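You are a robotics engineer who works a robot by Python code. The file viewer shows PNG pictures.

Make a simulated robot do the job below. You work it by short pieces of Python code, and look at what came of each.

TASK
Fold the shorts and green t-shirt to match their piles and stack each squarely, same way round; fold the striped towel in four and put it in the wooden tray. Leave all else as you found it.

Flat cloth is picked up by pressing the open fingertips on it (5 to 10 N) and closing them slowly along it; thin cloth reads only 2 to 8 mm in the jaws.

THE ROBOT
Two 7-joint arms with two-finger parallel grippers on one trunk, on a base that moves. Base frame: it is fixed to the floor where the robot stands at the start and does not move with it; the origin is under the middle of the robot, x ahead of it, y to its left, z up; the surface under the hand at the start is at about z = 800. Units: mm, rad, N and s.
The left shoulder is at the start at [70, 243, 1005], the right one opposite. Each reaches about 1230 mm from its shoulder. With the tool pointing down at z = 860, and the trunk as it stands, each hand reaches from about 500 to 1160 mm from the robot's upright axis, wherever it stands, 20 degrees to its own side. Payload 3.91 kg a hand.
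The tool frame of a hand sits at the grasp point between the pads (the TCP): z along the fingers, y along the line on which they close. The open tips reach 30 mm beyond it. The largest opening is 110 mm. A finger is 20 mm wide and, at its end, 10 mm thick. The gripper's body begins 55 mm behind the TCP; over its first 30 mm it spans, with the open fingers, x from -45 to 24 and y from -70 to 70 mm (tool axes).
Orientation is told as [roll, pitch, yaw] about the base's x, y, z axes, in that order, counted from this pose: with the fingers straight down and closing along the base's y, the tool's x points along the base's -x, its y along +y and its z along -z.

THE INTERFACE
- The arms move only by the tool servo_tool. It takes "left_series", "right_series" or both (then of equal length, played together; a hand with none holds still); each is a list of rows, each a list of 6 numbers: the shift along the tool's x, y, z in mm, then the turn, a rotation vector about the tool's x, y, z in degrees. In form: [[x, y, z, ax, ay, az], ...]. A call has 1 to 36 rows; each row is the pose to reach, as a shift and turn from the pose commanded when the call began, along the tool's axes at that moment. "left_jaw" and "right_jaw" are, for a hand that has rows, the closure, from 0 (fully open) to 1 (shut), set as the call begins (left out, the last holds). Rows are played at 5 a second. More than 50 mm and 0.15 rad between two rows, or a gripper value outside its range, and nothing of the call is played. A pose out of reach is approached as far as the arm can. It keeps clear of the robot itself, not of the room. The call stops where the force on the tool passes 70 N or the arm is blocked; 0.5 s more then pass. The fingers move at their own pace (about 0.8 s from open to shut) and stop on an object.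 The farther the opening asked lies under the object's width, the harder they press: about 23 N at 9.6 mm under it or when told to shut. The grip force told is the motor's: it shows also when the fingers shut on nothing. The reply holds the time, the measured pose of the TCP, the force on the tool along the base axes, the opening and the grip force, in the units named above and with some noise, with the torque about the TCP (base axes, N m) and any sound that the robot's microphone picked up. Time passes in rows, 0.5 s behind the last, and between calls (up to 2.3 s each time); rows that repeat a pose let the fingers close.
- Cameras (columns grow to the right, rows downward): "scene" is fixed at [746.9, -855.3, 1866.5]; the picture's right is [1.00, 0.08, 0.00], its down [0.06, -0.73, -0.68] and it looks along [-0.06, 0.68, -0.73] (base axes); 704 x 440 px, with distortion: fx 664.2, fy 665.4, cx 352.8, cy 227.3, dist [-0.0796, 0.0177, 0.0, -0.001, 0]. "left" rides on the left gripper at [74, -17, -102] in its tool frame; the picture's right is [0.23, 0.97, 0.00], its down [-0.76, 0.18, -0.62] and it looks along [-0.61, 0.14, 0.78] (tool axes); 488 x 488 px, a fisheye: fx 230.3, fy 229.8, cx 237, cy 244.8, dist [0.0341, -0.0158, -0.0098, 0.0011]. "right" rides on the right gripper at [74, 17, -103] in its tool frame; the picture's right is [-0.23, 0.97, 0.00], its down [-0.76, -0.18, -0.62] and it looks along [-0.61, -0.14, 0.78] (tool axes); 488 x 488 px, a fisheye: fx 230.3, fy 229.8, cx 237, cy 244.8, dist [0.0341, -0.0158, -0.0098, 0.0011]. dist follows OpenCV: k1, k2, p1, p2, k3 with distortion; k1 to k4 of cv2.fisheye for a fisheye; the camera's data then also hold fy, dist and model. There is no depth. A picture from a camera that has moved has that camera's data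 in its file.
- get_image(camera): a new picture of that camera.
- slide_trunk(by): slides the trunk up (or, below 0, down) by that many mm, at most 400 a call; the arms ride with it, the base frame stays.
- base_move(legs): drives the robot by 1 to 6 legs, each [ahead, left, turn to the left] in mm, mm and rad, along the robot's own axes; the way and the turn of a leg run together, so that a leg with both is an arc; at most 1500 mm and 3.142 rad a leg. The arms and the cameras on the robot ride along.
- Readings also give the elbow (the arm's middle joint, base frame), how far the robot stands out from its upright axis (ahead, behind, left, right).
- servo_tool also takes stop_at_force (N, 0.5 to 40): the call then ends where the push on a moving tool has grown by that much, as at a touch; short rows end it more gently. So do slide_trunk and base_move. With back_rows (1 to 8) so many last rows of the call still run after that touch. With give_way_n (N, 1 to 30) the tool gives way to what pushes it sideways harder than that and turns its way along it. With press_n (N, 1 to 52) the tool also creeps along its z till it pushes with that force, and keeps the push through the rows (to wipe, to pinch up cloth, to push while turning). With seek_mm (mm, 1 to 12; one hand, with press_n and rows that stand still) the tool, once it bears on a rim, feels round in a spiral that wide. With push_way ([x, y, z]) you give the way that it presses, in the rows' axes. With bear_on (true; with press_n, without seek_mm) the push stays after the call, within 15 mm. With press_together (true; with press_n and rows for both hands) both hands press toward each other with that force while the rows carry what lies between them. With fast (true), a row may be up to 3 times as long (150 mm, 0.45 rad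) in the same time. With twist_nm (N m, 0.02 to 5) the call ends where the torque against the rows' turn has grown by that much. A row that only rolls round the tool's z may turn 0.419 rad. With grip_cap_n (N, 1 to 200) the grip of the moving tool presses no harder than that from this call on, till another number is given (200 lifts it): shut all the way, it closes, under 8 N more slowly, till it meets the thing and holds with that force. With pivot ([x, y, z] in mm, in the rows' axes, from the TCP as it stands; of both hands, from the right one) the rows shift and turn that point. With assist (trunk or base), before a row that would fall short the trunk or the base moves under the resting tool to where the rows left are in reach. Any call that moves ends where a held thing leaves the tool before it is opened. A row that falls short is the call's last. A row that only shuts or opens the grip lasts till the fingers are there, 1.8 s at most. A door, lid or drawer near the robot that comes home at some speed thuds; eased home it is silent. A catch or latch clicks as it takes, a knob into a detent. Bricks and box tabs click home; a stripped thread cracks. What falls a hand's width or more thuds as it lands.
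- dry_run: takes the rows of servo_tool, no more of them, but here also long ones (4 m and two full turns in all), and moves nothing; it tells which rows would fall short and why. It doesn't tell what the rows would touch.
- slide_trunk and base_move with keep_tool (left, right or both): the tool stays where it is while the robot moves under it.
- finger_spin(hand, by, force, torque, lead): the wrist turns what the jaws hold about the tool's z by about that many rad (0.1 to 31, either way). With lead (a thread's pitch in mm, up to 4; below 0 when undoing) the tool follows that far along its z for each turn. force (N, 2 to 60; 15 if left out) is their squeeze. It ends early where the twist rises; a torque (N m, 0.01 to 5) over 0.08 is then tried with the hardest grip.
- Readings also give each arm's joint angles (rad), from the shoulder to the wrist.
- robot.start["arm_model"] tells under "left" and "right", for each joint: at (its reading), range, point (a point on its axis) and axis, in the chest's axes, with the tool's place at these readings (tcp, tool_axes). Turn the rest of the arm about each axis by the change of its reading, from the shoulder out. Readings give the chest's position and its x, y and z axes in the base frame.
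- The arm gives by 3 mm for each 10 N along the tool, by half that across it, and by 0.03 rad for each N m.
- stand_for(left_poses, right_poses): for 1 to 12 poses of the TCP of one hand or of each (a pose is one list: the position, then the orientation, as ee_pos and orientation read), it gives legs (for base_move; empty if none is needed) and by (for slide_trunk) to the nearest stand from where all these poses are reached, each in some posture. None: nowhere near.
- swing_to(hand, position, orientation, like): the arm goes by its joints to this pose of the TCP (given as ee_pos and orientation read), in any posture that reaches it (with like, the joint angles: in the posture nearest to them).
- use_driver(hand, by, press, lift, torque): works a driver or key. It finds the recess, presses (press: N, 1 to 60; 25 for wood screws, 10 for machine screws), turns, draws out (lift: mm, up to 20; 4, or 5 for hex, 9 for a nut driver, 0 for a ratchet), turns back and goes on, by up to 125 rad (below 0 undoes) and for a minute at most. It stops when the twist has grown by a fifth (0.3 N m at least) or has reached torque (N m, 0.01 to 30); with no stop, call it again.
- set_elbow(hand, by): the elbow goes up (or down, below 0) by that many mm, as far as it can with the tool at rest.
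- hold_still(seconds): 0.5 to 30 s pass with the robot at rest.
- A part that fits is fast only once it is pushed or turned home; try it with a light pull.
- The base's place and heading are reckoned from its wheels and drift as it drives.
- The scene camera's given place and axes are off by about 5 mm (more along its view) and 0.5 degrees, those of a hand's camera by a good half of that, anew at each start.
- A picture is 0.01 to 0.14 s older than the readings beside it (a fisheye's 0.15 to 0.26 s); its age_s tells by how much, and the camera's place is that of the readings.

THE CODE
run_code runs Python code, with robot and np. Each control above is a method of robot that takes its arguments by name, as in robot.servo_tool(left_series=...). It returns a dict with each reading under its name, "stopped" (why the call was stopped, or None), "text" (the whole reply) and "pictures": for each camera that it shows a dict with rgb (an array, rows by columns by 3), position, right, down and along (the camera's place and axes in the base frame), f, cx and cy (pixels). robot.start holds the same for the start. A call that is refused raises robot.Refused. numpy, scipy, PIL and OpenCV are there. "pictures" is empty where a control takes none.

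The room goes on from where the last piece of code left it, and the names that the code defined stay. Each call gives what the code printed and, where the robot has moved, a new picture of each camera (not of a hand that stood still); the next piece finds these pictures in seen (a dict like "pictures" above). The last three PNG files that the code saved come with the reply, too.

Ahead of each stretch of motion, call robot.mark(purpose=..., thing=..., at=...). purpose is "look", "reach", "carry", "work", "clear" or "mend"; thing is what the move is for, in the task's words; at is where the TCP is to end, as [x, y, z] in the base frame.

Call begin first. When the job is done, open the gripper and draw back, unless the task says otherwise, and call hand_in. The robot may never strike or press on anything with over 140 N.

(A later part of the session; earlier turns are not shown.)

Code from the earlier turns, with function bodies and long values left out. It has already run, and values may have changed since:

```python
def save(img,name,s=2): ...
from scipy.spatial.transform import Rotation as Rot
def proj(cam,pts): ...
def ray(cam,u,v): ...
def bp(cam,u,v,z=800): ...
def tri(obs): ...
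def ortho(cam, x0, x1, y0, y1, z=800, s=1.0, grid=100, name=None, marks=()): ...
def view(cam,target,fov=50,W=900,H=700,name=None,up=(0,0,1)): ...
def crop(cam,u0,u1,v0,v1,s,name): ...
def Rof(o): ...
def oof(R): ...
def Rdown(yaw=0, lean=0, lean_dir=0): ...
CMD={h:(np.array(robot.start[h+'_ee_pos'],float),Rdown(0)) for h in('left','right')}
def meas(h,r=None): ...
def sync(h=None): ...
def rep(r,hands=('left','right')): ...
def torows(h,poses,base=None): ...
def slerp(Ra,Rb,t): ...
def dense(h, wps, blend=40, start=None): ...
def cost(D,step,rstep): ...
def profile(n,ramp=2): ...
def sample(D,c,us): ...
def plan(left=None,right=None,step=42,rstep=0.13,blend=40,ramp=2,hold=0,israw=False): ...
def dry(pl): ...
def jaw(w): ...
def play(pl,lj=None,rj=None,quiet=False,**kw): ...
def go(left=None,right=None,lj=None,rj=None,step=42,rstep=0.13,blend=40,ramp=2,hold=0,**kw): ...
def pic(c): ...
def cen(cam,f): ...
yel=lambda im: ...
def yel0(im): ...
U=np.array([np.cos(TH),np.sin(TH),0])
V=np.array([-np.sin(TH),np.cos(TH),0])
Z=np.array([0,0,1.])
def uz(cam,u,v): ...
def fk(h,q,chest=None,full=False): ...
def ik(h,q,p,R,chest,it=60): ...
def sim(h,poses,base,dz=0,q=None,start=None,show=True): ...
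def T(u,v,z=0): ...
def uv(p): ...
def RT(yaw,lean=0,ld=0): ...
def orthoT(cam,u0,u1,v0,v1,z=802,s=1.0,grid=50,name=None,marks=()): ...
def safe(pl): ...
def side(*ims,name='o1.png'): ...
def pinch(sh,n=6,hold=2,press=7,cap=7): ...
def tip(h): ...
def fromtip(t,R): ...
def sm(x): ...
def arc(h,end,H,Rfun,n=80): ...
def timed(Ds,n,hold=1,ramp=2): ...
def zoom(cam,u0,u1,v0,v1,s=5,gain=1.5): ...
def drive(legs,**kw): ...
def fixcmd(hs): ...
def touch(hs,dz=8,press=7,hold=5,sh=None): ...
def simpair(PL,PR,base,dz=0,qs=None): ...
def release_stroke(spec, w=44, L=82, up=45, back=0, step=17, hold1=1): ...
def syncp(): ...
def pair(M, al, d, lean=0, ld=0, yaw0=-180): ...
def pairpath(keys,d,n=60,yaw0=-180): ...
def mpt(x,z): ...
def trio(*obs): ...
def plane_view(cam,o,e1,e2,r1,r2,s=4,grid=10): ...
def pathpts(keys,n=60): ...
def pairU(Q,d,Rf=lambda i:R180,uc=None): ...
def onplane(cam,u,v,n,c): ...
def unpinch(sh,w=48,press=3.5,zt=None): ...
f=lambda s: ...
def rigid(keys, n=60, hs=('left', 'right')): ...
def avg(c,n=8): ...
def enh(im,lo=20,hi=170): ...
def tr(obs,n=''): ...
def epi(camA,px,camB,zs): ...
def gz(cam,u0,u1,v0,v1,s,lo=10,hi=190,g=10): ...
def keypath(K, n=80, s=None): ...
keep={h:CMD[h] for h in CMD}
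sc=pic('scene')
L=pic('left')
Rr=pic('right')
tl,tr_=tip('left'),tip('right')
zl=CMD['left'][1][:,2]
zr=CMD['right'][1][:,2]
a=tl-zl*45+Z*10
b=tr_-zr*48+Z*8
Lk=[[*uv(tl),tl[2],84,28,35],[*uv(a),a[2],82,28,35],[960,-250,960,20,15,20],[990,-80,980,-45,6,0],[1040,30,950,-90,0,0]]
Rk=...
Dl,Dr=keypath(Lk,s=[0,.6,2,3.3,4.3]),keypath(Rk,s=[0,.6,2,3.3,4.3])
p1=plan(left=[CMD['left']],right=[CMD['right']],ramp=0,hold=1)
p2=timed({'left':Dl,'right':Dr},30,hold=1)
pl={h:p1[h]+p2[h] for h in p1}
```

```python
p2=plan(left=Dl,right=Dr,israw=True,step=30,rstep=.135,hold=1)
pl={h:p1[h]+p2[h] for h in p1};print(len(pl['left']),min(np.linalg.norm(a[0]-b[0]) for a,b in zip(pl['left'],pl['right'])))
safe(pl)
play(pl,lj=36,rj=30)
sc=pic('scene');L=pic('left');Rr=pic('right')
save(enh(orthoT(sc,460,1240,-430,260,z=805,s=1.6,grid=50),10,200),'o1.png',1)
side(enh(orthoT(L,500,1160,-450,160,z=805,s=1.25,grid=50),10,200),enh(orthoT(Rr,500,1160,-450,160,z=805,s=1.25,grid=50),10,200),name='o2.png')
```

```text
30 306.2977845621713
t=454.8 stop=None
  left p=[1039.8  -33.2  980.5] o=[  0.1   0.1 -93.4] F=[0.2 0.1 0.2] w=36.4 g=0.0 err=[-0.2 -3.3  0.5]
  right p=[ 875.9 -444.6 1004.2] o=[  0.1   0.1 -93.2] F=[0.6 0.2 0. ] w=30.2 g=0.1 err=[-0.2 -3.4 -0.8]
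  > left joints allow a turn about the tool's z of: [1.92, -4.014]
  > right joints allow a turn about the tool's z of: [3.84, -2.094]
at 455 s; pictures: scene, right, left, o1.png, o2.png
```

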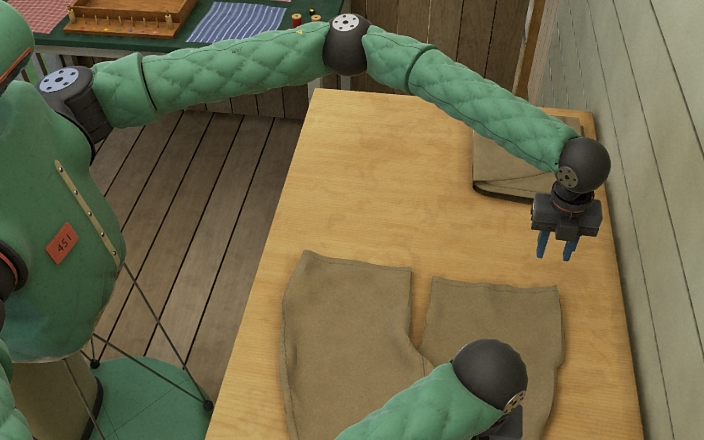

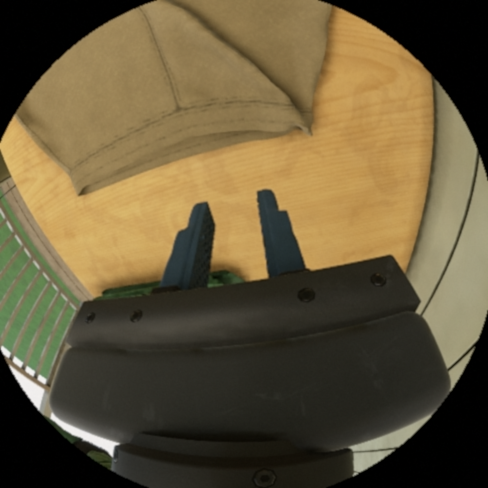

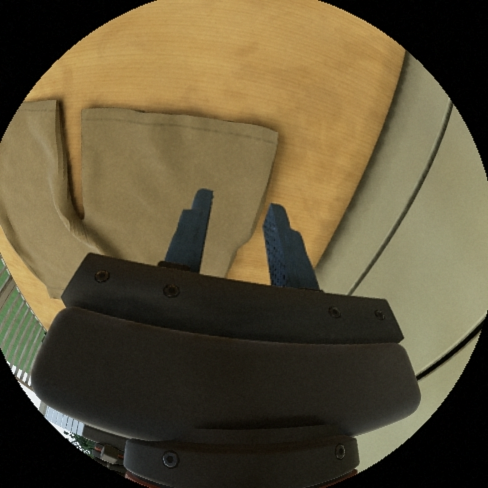

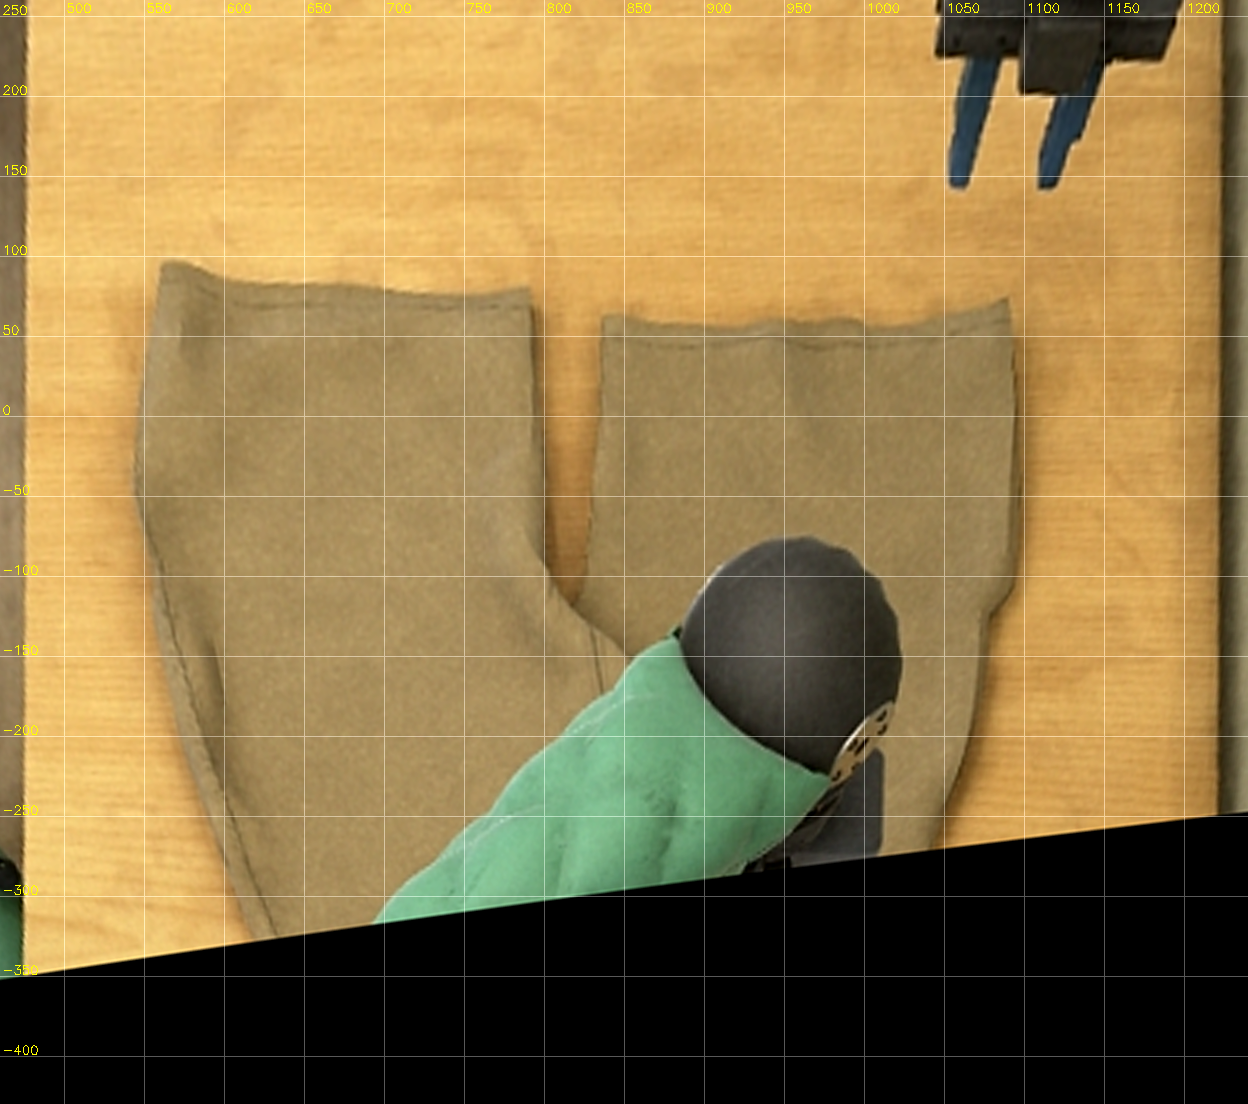

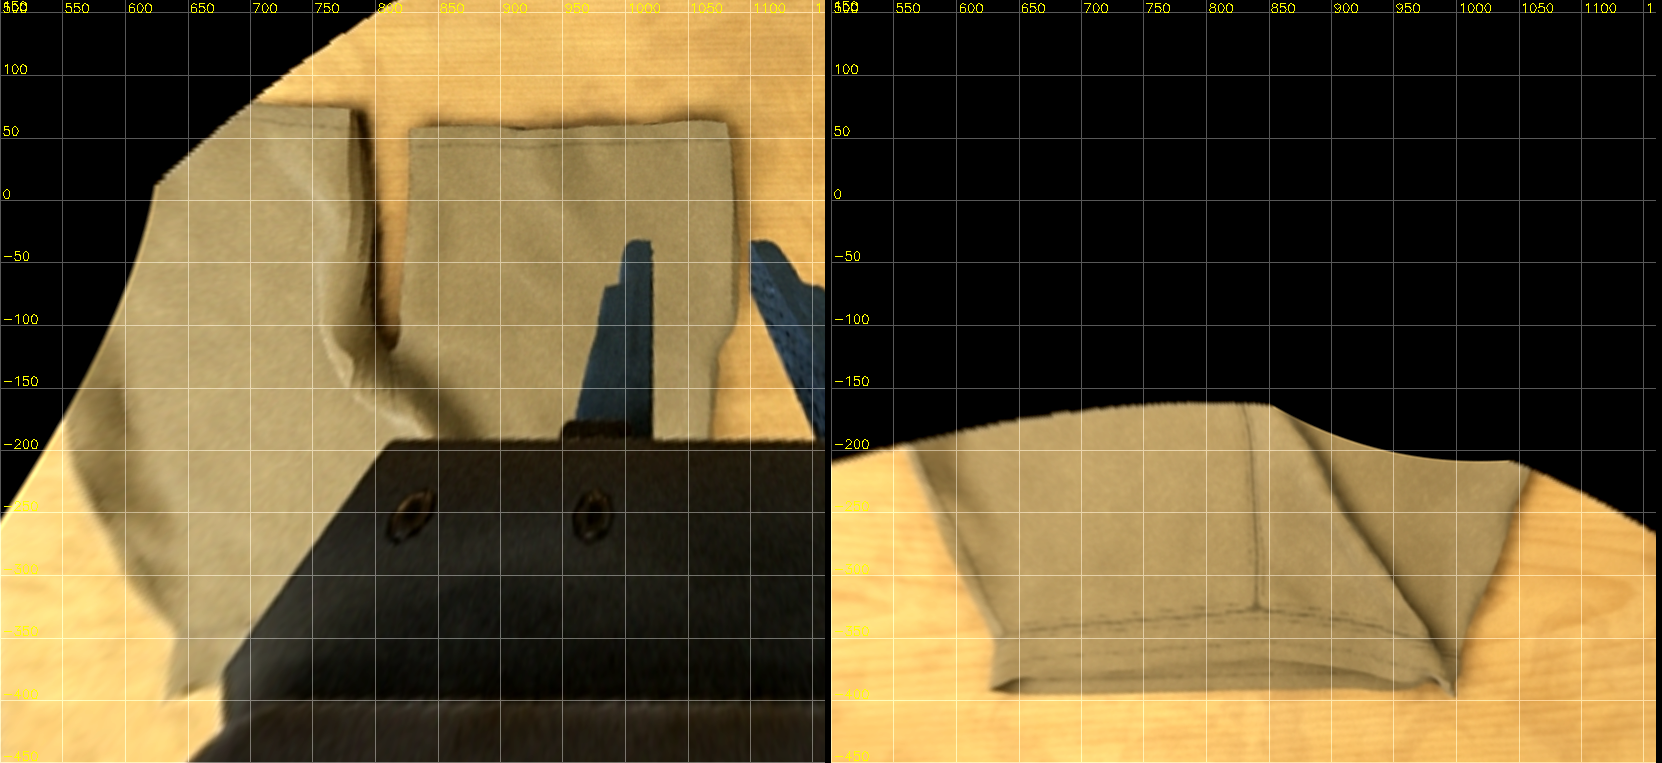

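```python
Rp=RT(-90,4,180)
robot.mark(purpose='reach',thing='shorts',at=list(map(float,T(1023,-165,875))))
pl=plan(left=[fromtip(T(1064,42,848),Rp)],right=[fromtip(T(982,-368,848),Rp)],step=34,hold=1)
play(safe(pl),lj=46,rj=46)
sc=pic('scene');L=pic('left');Rr=pic('right')
side(enh(orthoT(L,960,1140,-60,110,z=808,s=4,grid=20),10,200),enh(orthoT(Rr,880,1060,-440,-270,z=808,s=4,grid=20),10,200),name='o2.png')
print(uv(meas('left')[0]),uv(meas('right')[0]))
```

```text
t=456.7 stop=None
  left p=[1066.1  -22.3  878.8] o=[ -3.8   0.3 -93.4] F=[0.2 0.1 0.2] w=46.3 g=0.1 err=[-0.6 -2.9  0.9]
  right p=[ 960.9 -427.3  876.7] o=[ -4.1  -0.1 -93.2] F=[ 0.8  0.3 -0.3] w=46.2 g=0.0 err=[-0.4 -3.3 -1.2]
  > left joints allow a turn about the tool's z of: [1.92, -4.014]
  > right joints allow a turn about the tool's z of: [4.014, -2.094]
[1065.61588849   39.10598663] [ 983.9037603  -371.27818473]
at 457 s; pictures: scene, right, left, o2.png
```

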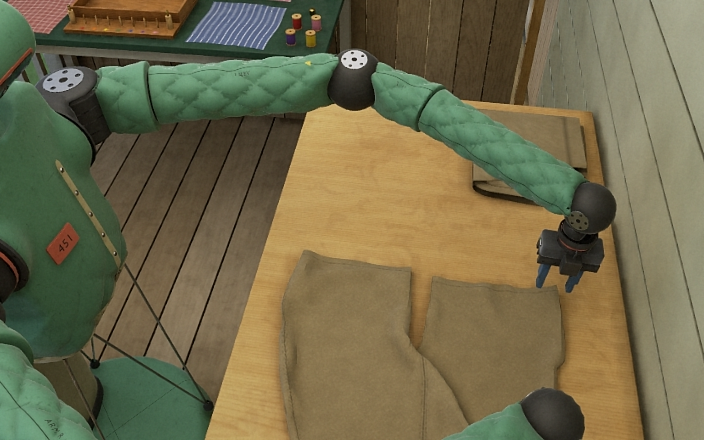

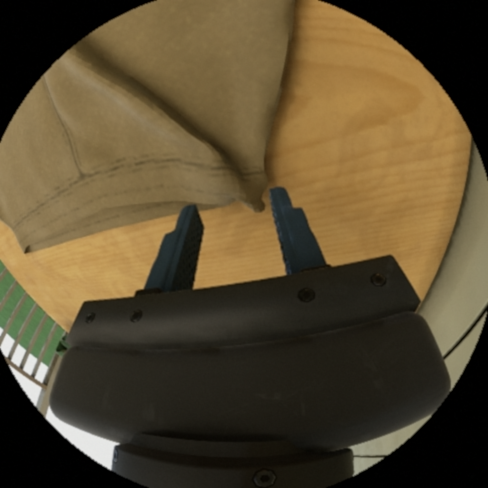

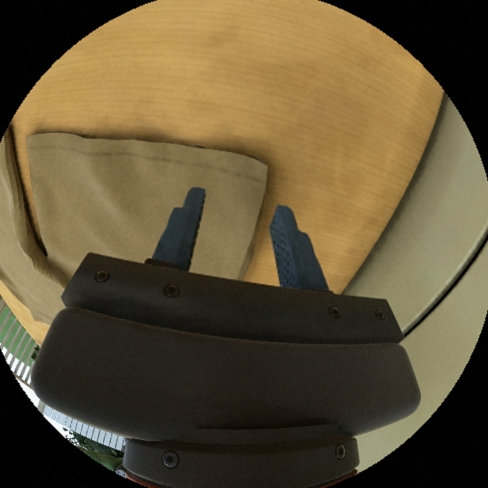

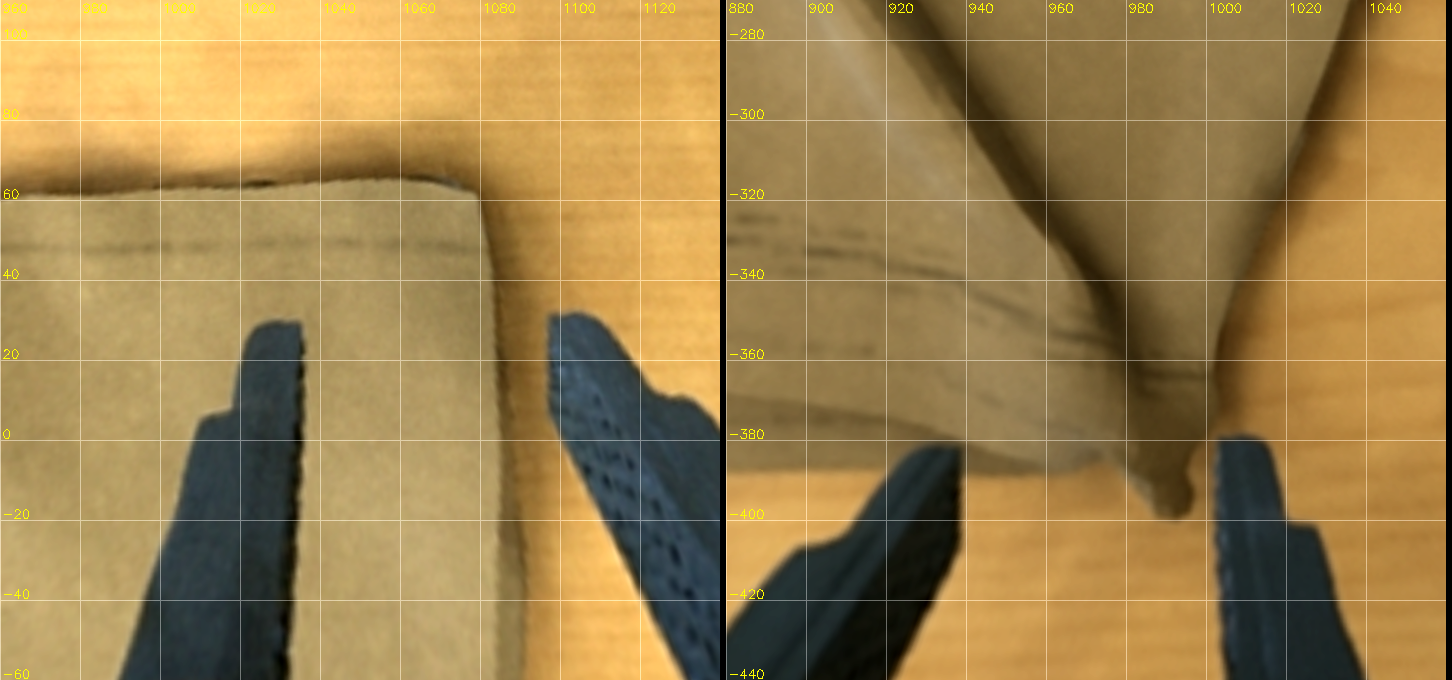

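```python
go(left=[fromtip(T(1066,46,818),Rp)],right=[fromtip(T(985,-356,818),Rp)],step=16,ramp=1,quiet=True)
r=touch(['left','right'],dz=13,press=7,hold=4)
Lb=pic('left');Rb=pic('right')
r=pinch({'left':-U*8,'right':-U*8},n=4,hold=4,press=7,cap=30);fixcmd(['left','right'])
L=pic('left');Rr=pic('right')
side(enh(zoom(Lb,110,380,90,290,3,1),10,200),enh(zoom(Rb,110,380,90,290,3,1),10,200),name='o1.png')
side(enh(zoom(L,110,380,90,290,3,1),10,200),enh(zoom(Rr,110,380,90,290,3,1),10,200),name='o2.png')
print(uv(tip('left')),uv(tip('right')))
```

```text
t=459.5 stop=None
  left p=[1067.5  -18.5  831.8] o=[ -3.5   0.  -93.4] F=[ 1.  -0.9  7.8] w=46.3 g=0.8 err=[-0.6 -3.  -3.2]
  right p=[ 962.9 -414.8  831.9] o=[ -3.7   0.  -93.2] F=[-1.6  0.9  7.6] w=45.4 g=0.0 err=[-1.2 -2.6 -3.1]
  > left joints allow a turn about the tool's z of: [1.92, -4.014]
  > right joints allow a turn about the tool's z of: [3.84, -2.094]
t=461.6 stop=None
  left p=[1059.9  -17.9  831.7] o=[ -4.    0.3 -93.4] F=[0.2 0.2 6.9] w=2.7 g=23.1 err=[ 0.4  0.1 -0.1]
  right p=[ 955.8 -414.6  832.5] o=[ -4.    0.1 -93.4] F=[-0.1  0.8  8.5] w=6.2 g=17.7 err=[ 0.9 -0.3  0.6]
  > left joints allow a turn about the tool's z of: [1.92, -4.014]
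  > right joints allow a turn about the tool's z of: [3.84, -2.094]
[1056.93587447   43.14179366] [ 975.81122694 -358.8928202 ]
at 462 s; pictures: scene, right, left, o1.png, o2.png
```

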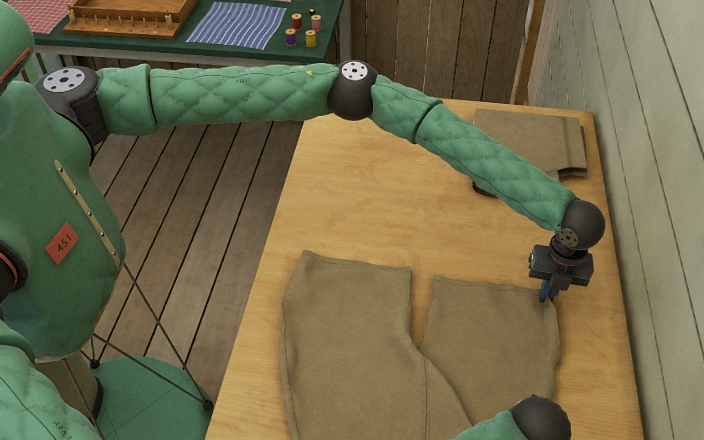

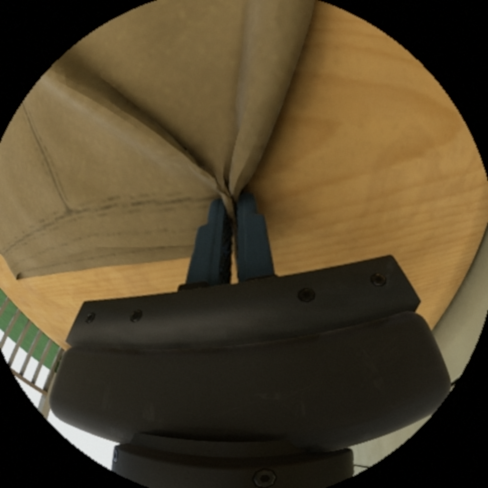

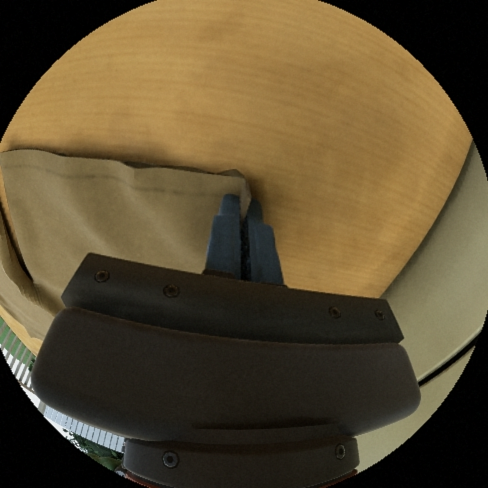

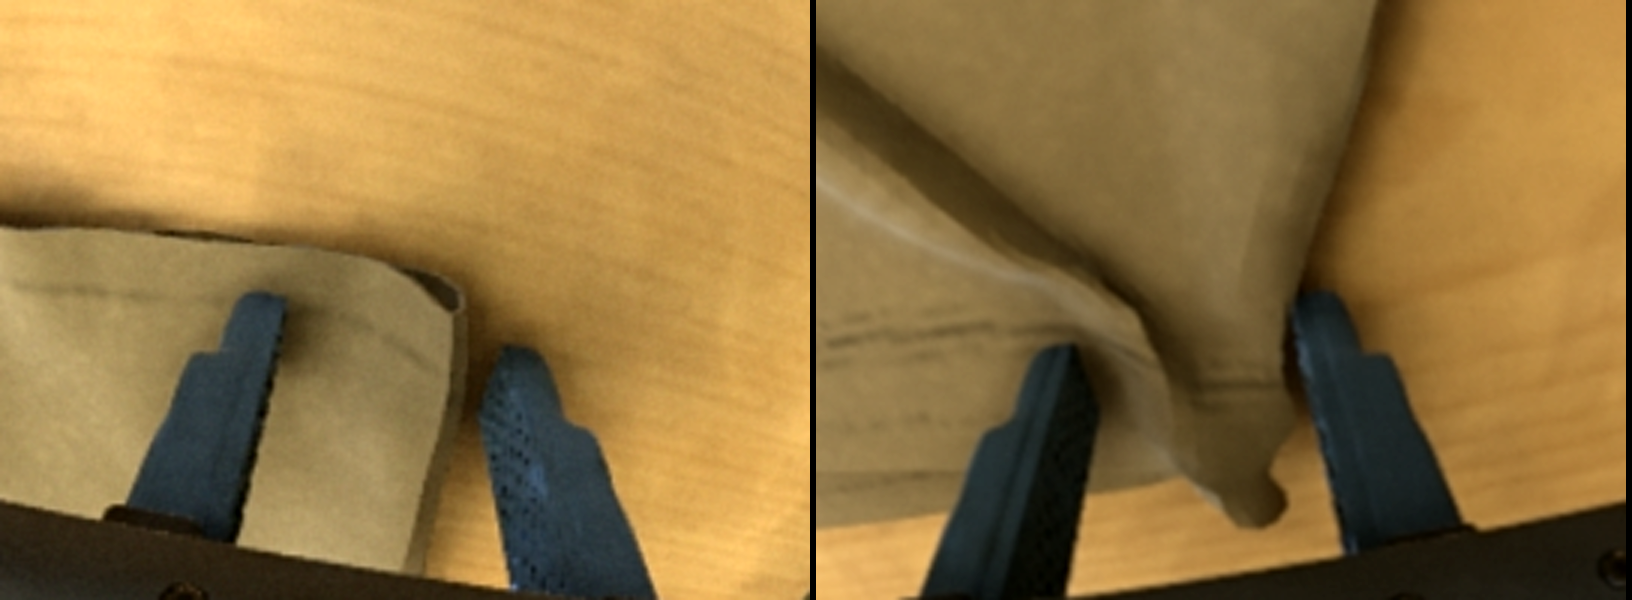

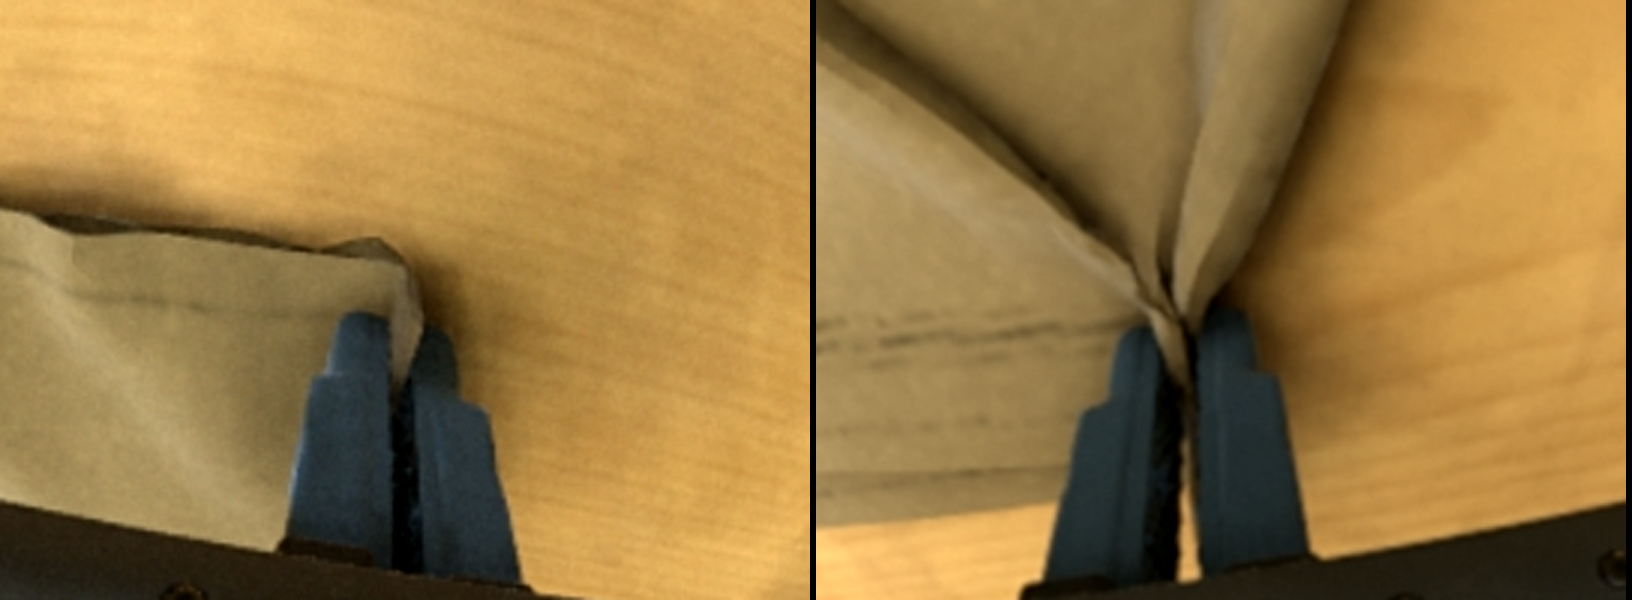

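```python
tl,tr_=tip('left'),tip('right')
Lk=[[*uv(tl),tl[2],-90,4,180],[1040,48,880,-90,3,180],[975,54,975,-90,0,180],[880,60,1032,-90,0,180],[800,62,1040,-90,0,180]]
Rk=[[*uv(tr_),tr_[2],-90,4,180],[963,-359,855,-90,3,180],[922,-359,915,-90,0,180],[858,-359,950,-90,0,180],[806,-359,953,-90,0,180]]
Dl,Dr=keypath(Lk),keypath(Rk)
pl=plan(left=Dl,right=Dr,israw=True,step=30,hold=1)
safe(pl)
robot.mark(purpose='work',thing='shorts',at=list(map(float,T(620,-150,852))))
play(pl,lj=0,rj=0,grip_cap_n=200)
sc=pic('scene');L=pic('left');Rr=pic('right')
save(enh(zoom(sc,260,600,150,440,3.6,1),10,200),'o1.png',1)
```

```text
t=465.3 stop=None
  left p=[ 802.2   15.2 1068.7] o=[ -0.2   0.1 -93.5] F=[ 0.1 -2.1 -1. ] w=2.7 g=23.4 err=[-0.  -0.6 -1.3]
  right p=[ 783.6 -404.7  981.8] o=[ -0.2   0.2 -93.4] F=[ 0.6  2.2 -0.3] w=5.9 g=16.2 err=[-0.4  0.1 -1.2]
  > left joints allow a turn about the tool's z of: [2.443, -3.665]
  > right joints allow a turn about the tool's z of: [3.665, -2.269]
at 466 s; pictures: scene, right, left, o1.png
```

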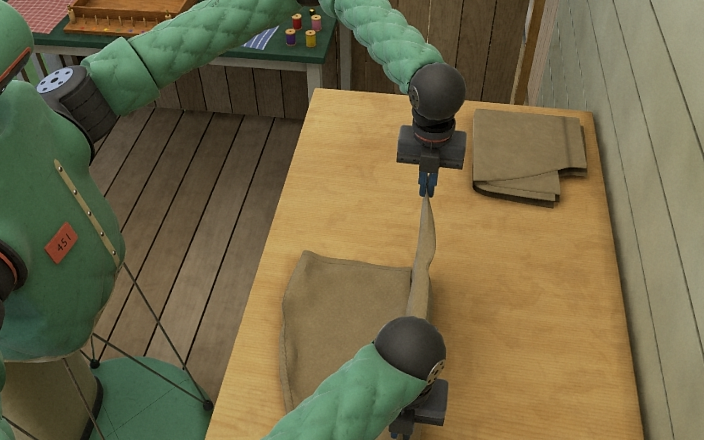

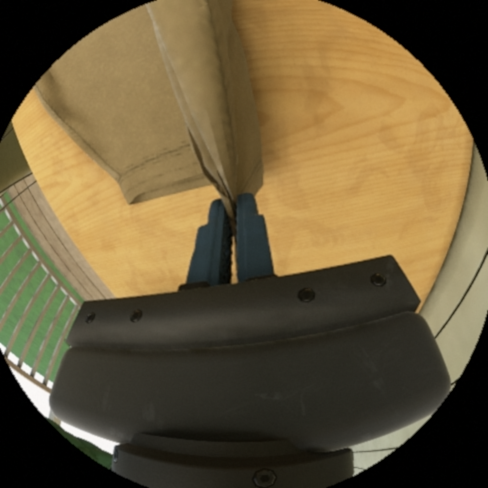

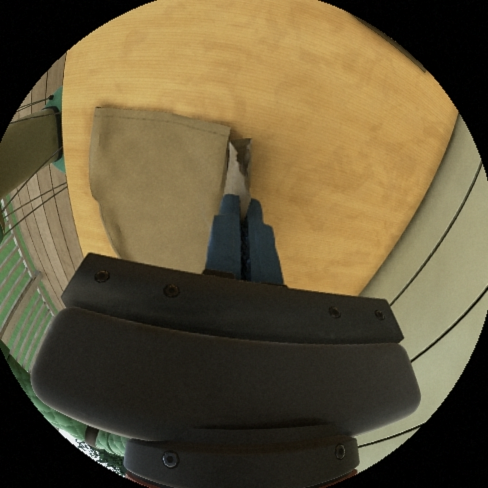

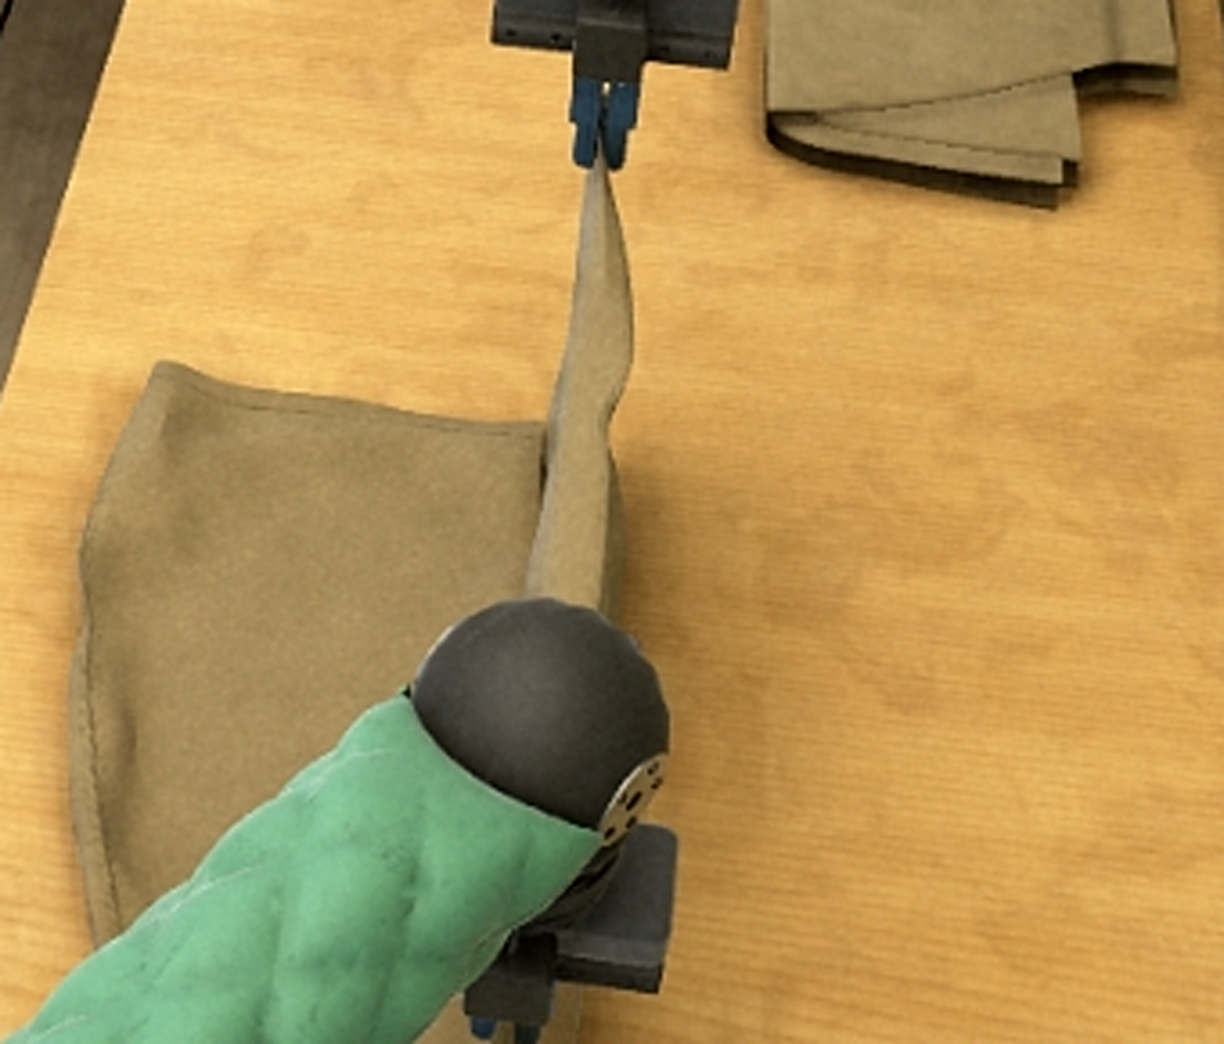

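```python
side(enh(orthoT(L,500,900,-420,120,z=808,s=1.8,grid=25),10,200),enh(orthoT(Rr,500,900,-420,120,z=808,s=1.8,grid=25),10,200),name='o2.png')
save(enh(zoom(L,190,290,100,220,7,1),10,200),'o1.png',1)
print(uv(L['position']),L['position'][2],uv(Rr['position']),Rr['position'][2])
```

```text
[782.92753682 134.99230383] 1170.7 [ 822.92806113 -286.00319265] 1084.4
at 466 s; pictures: o2.png, o1.png
```

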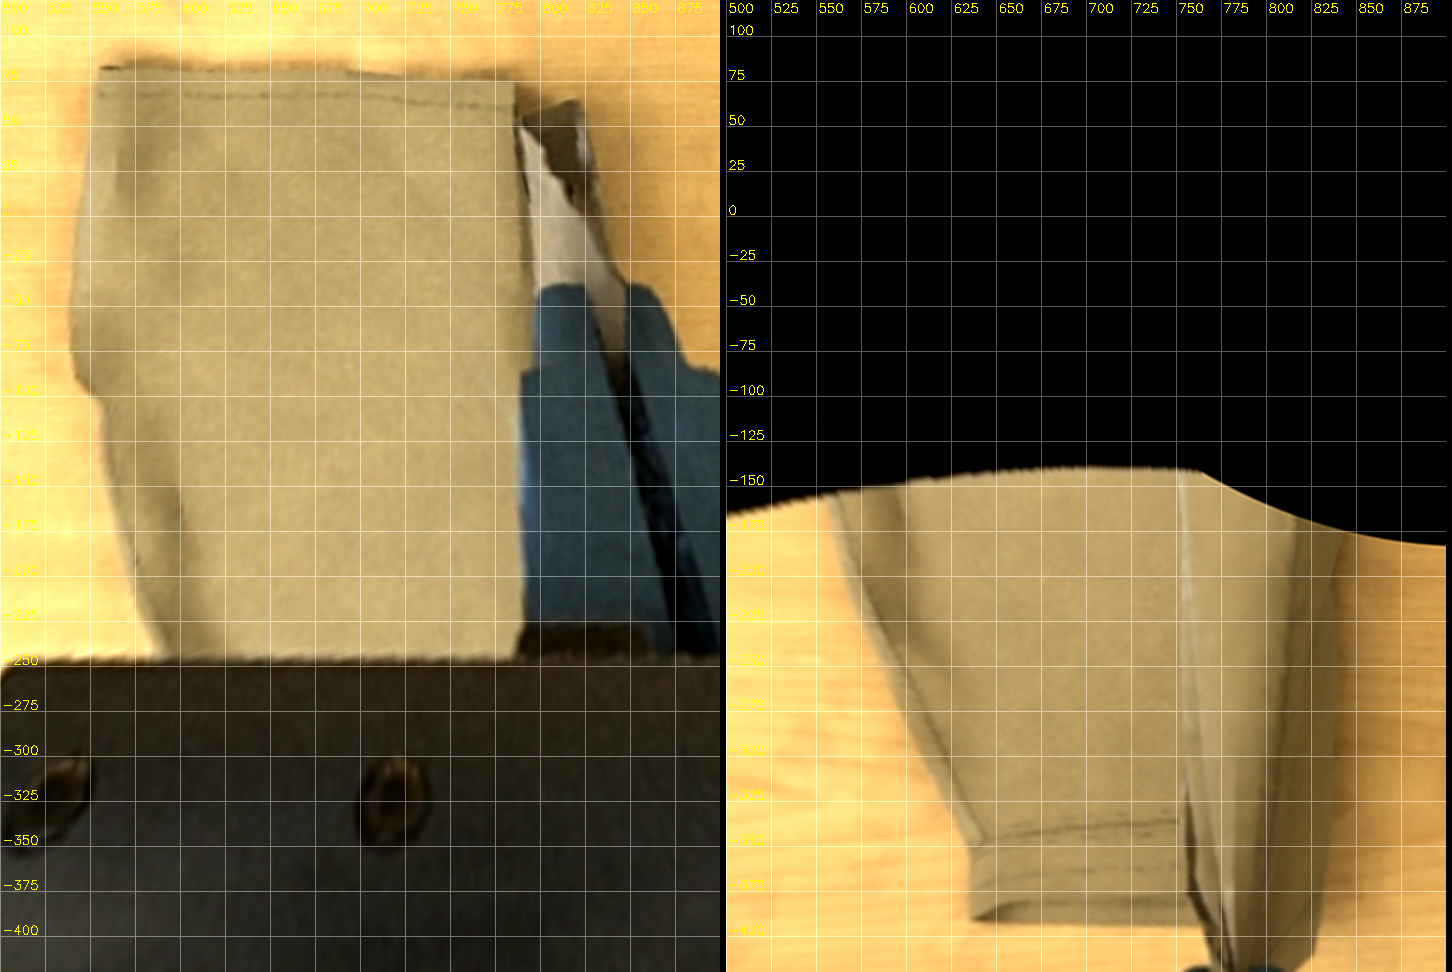

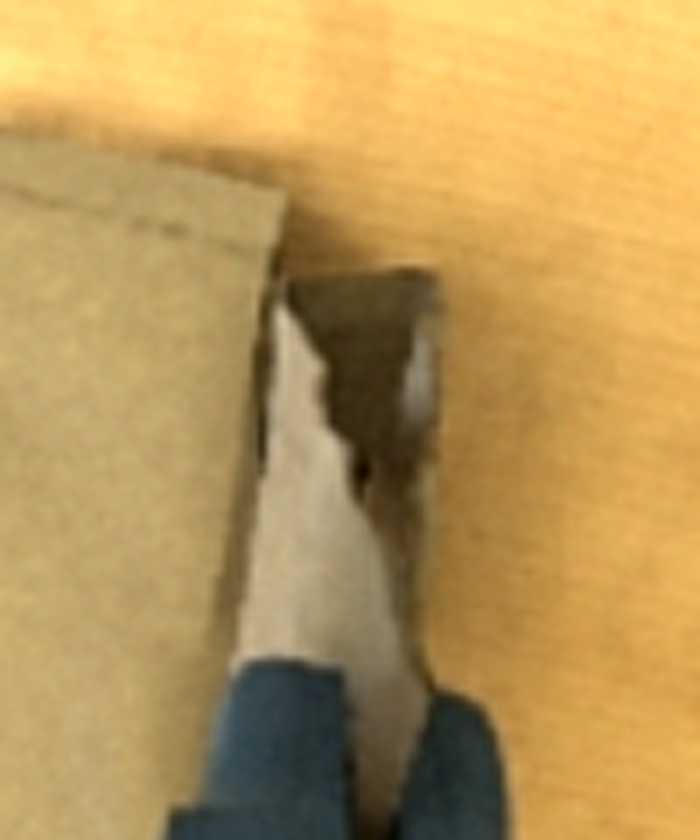

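```python
Lk=[[800,62,1040,-90,0,0],[735,63,1020,-90,5,0],[665,64,965,-90,13,0],[612,64,890,-90,22,0],[590,64,828,-90,28,0]]
Rk=[[806,-359,953,-90,0,0],[765,-358,943,-90,5,0],[722,-357,908,-90,13,0],[690,-357,862,-90,22,0],[676,-357,823,-90,28,0]]
Dl,Dr=keypath(Lk),keypath(Rk)
pl=plan(left=Dl,right=Dr,israw=True,step=26,hold=1)
safe(pl)
play(pl)
sc=pic('scene');L=pic('left');Rr=pic('right')
save(enh(orthoT(sc,460,900,-360,160,z=812,s=2,grid=25),10,200),'o1.png',1)
side(enh(orthoT(L,500,860,-200,120,z=812,s=2.2,grid=25),10,200),enh(orthoT(Rr,500,860,-440,-120,z=812,s=2.2,grid=25),10,200),name='o2.png')
```

```text
t=469.8 stop=None
  left p=[577.4  30.9 853.8] o=[ 28.    0.3 -93.4] F=[ 0.2 -1.4 -0.1] w=2.7 g=23.0 err=[-1.2  0.2 -0.7]
  right p=[ 639.2 -394.   849. ] o=[ 27.6   0.3 -93.1] F=[-1.1  1.1 -0.9] w=5.7 g=16.2 err=[-1.1  0.5 -0.5]
  > left joints allow a turn about the tool's z of: [3.491, -3.491]
  > right joints allow a turn about the tool's z of: [3.316, -3.142]
at 470 s; pictures: scene, right, left, o1.png, o2.png
```

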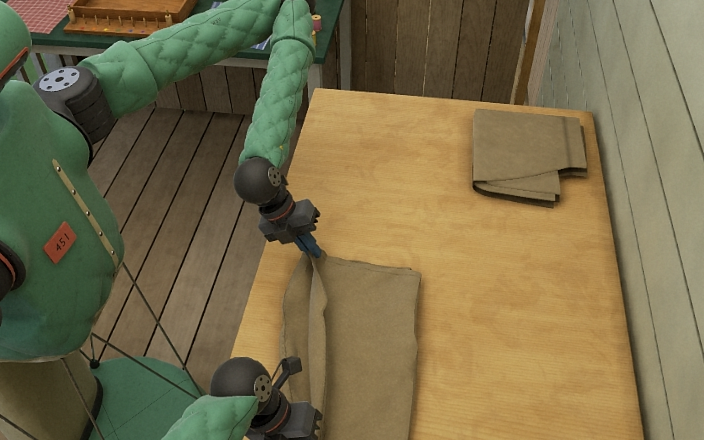

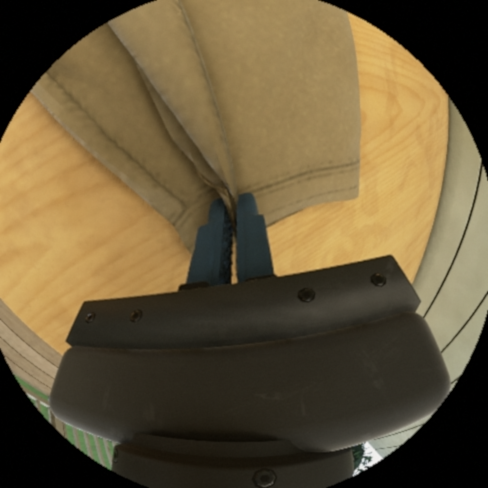

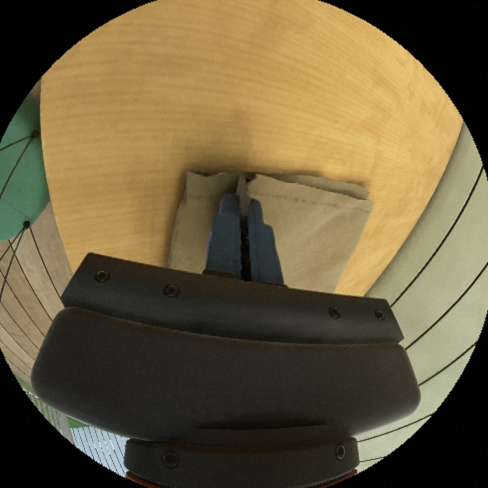

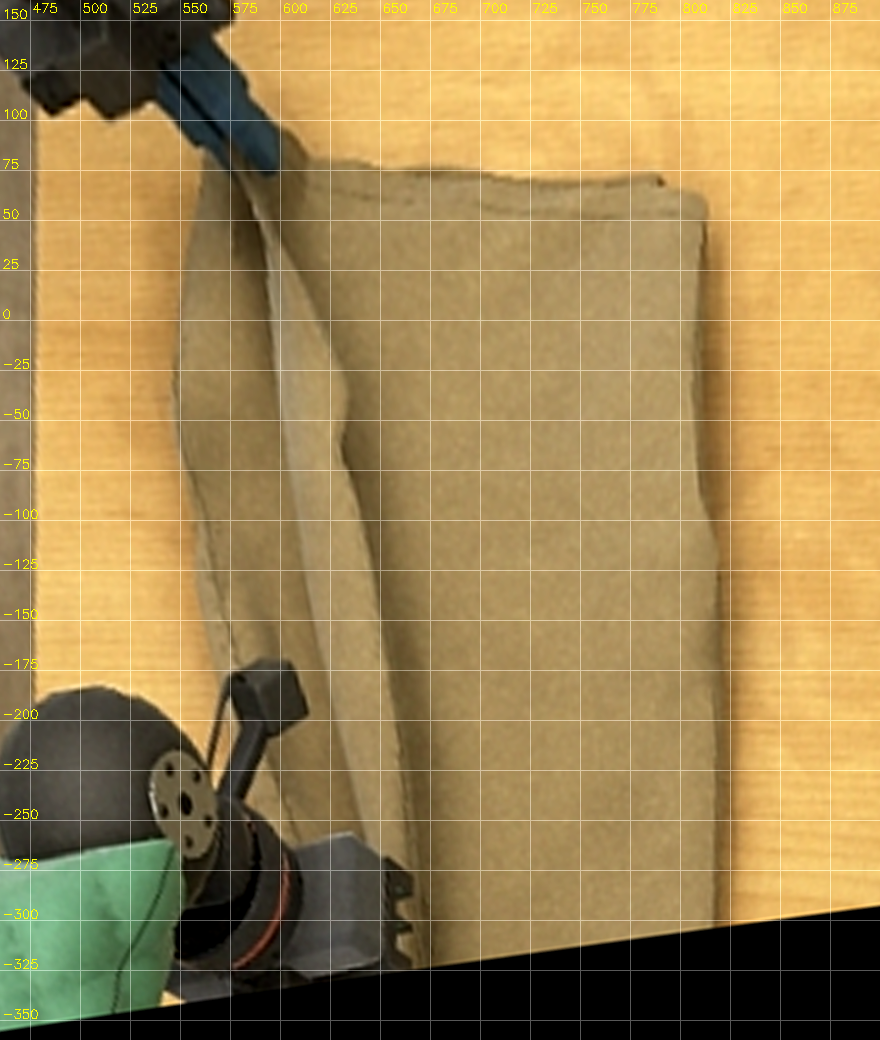

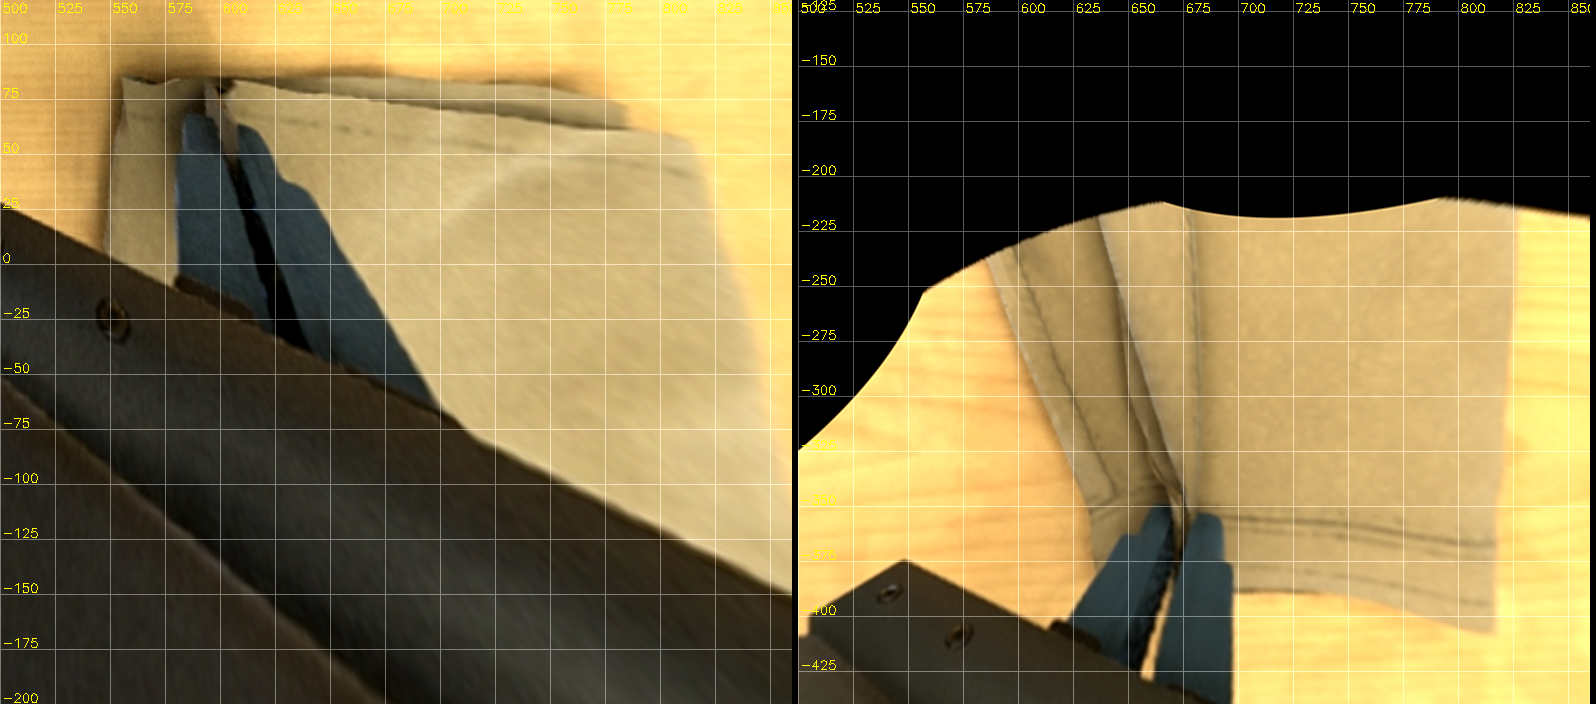

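```python
Lk=[[590,64,828,-90,28,0],[572,62,821,-90,16,0],[535,60,820,-90,0,0],[535,40,870,-90,0,0],[570,-10,905,-90,0,0]]
Rk=[[676,-357,823,-90,28,0],[660,-357,818,-90,16,0],[612,-357,816,-90,0,0],[608,-340,866,-90,0,0],[620,-260,905,-90,0,0]]
Dl,Dr=keypath(Lk),keypath(Rk)
p1=plan(left=[CMD['left']],right=[CMD['right']],ramp=0,hold=1)
p2=plan(left=Dl,right=Dr,israw=True,step=20,rstep=.1,hold=1)
pl={h:p1[h]+p2[h] for h in p1}
safe(pl)
play(pl,lj=40,rj=40)
sc=pic('scene');L=pic('left');Rr=pic('right')
save(enh(orthoT(sc,460,900,-360,160,z=812,s=2,grid=25),10,200),'o1.png',1)
side(enh(orthoT(L,500,860,-240,120,z=812,s=2.2,grid=25),10,200),enh(orthoT(Rr,500,860,-440,-80,z=812,s=2.2,grid=25),10,200),name='o2.png')
```

```text
t=475.0 stop=None
  left p=[567.8 -41.8 934.1] o=[ -0.1   0.  -93.5] F=[0.2 0.  0.2] w=39.8 g=0.1 err=[-0.7  1.  -0.9]
  right p=[ 602.9 -295.7  934.3] o=[  0.    0.3 -93.2] F=[ 0.2 -0.1 -0.3] w=39.8 g=0.1 err=[-1.1 -0.4 -0.7]
  > left joints allow a turn about the tool's z of: [2.793, -2.967]
  > right joints allow a turn about the tool's z of: [3.142, -2.793]
at 475 s; pictures: scene, right, left, o1.png, o2.png
```

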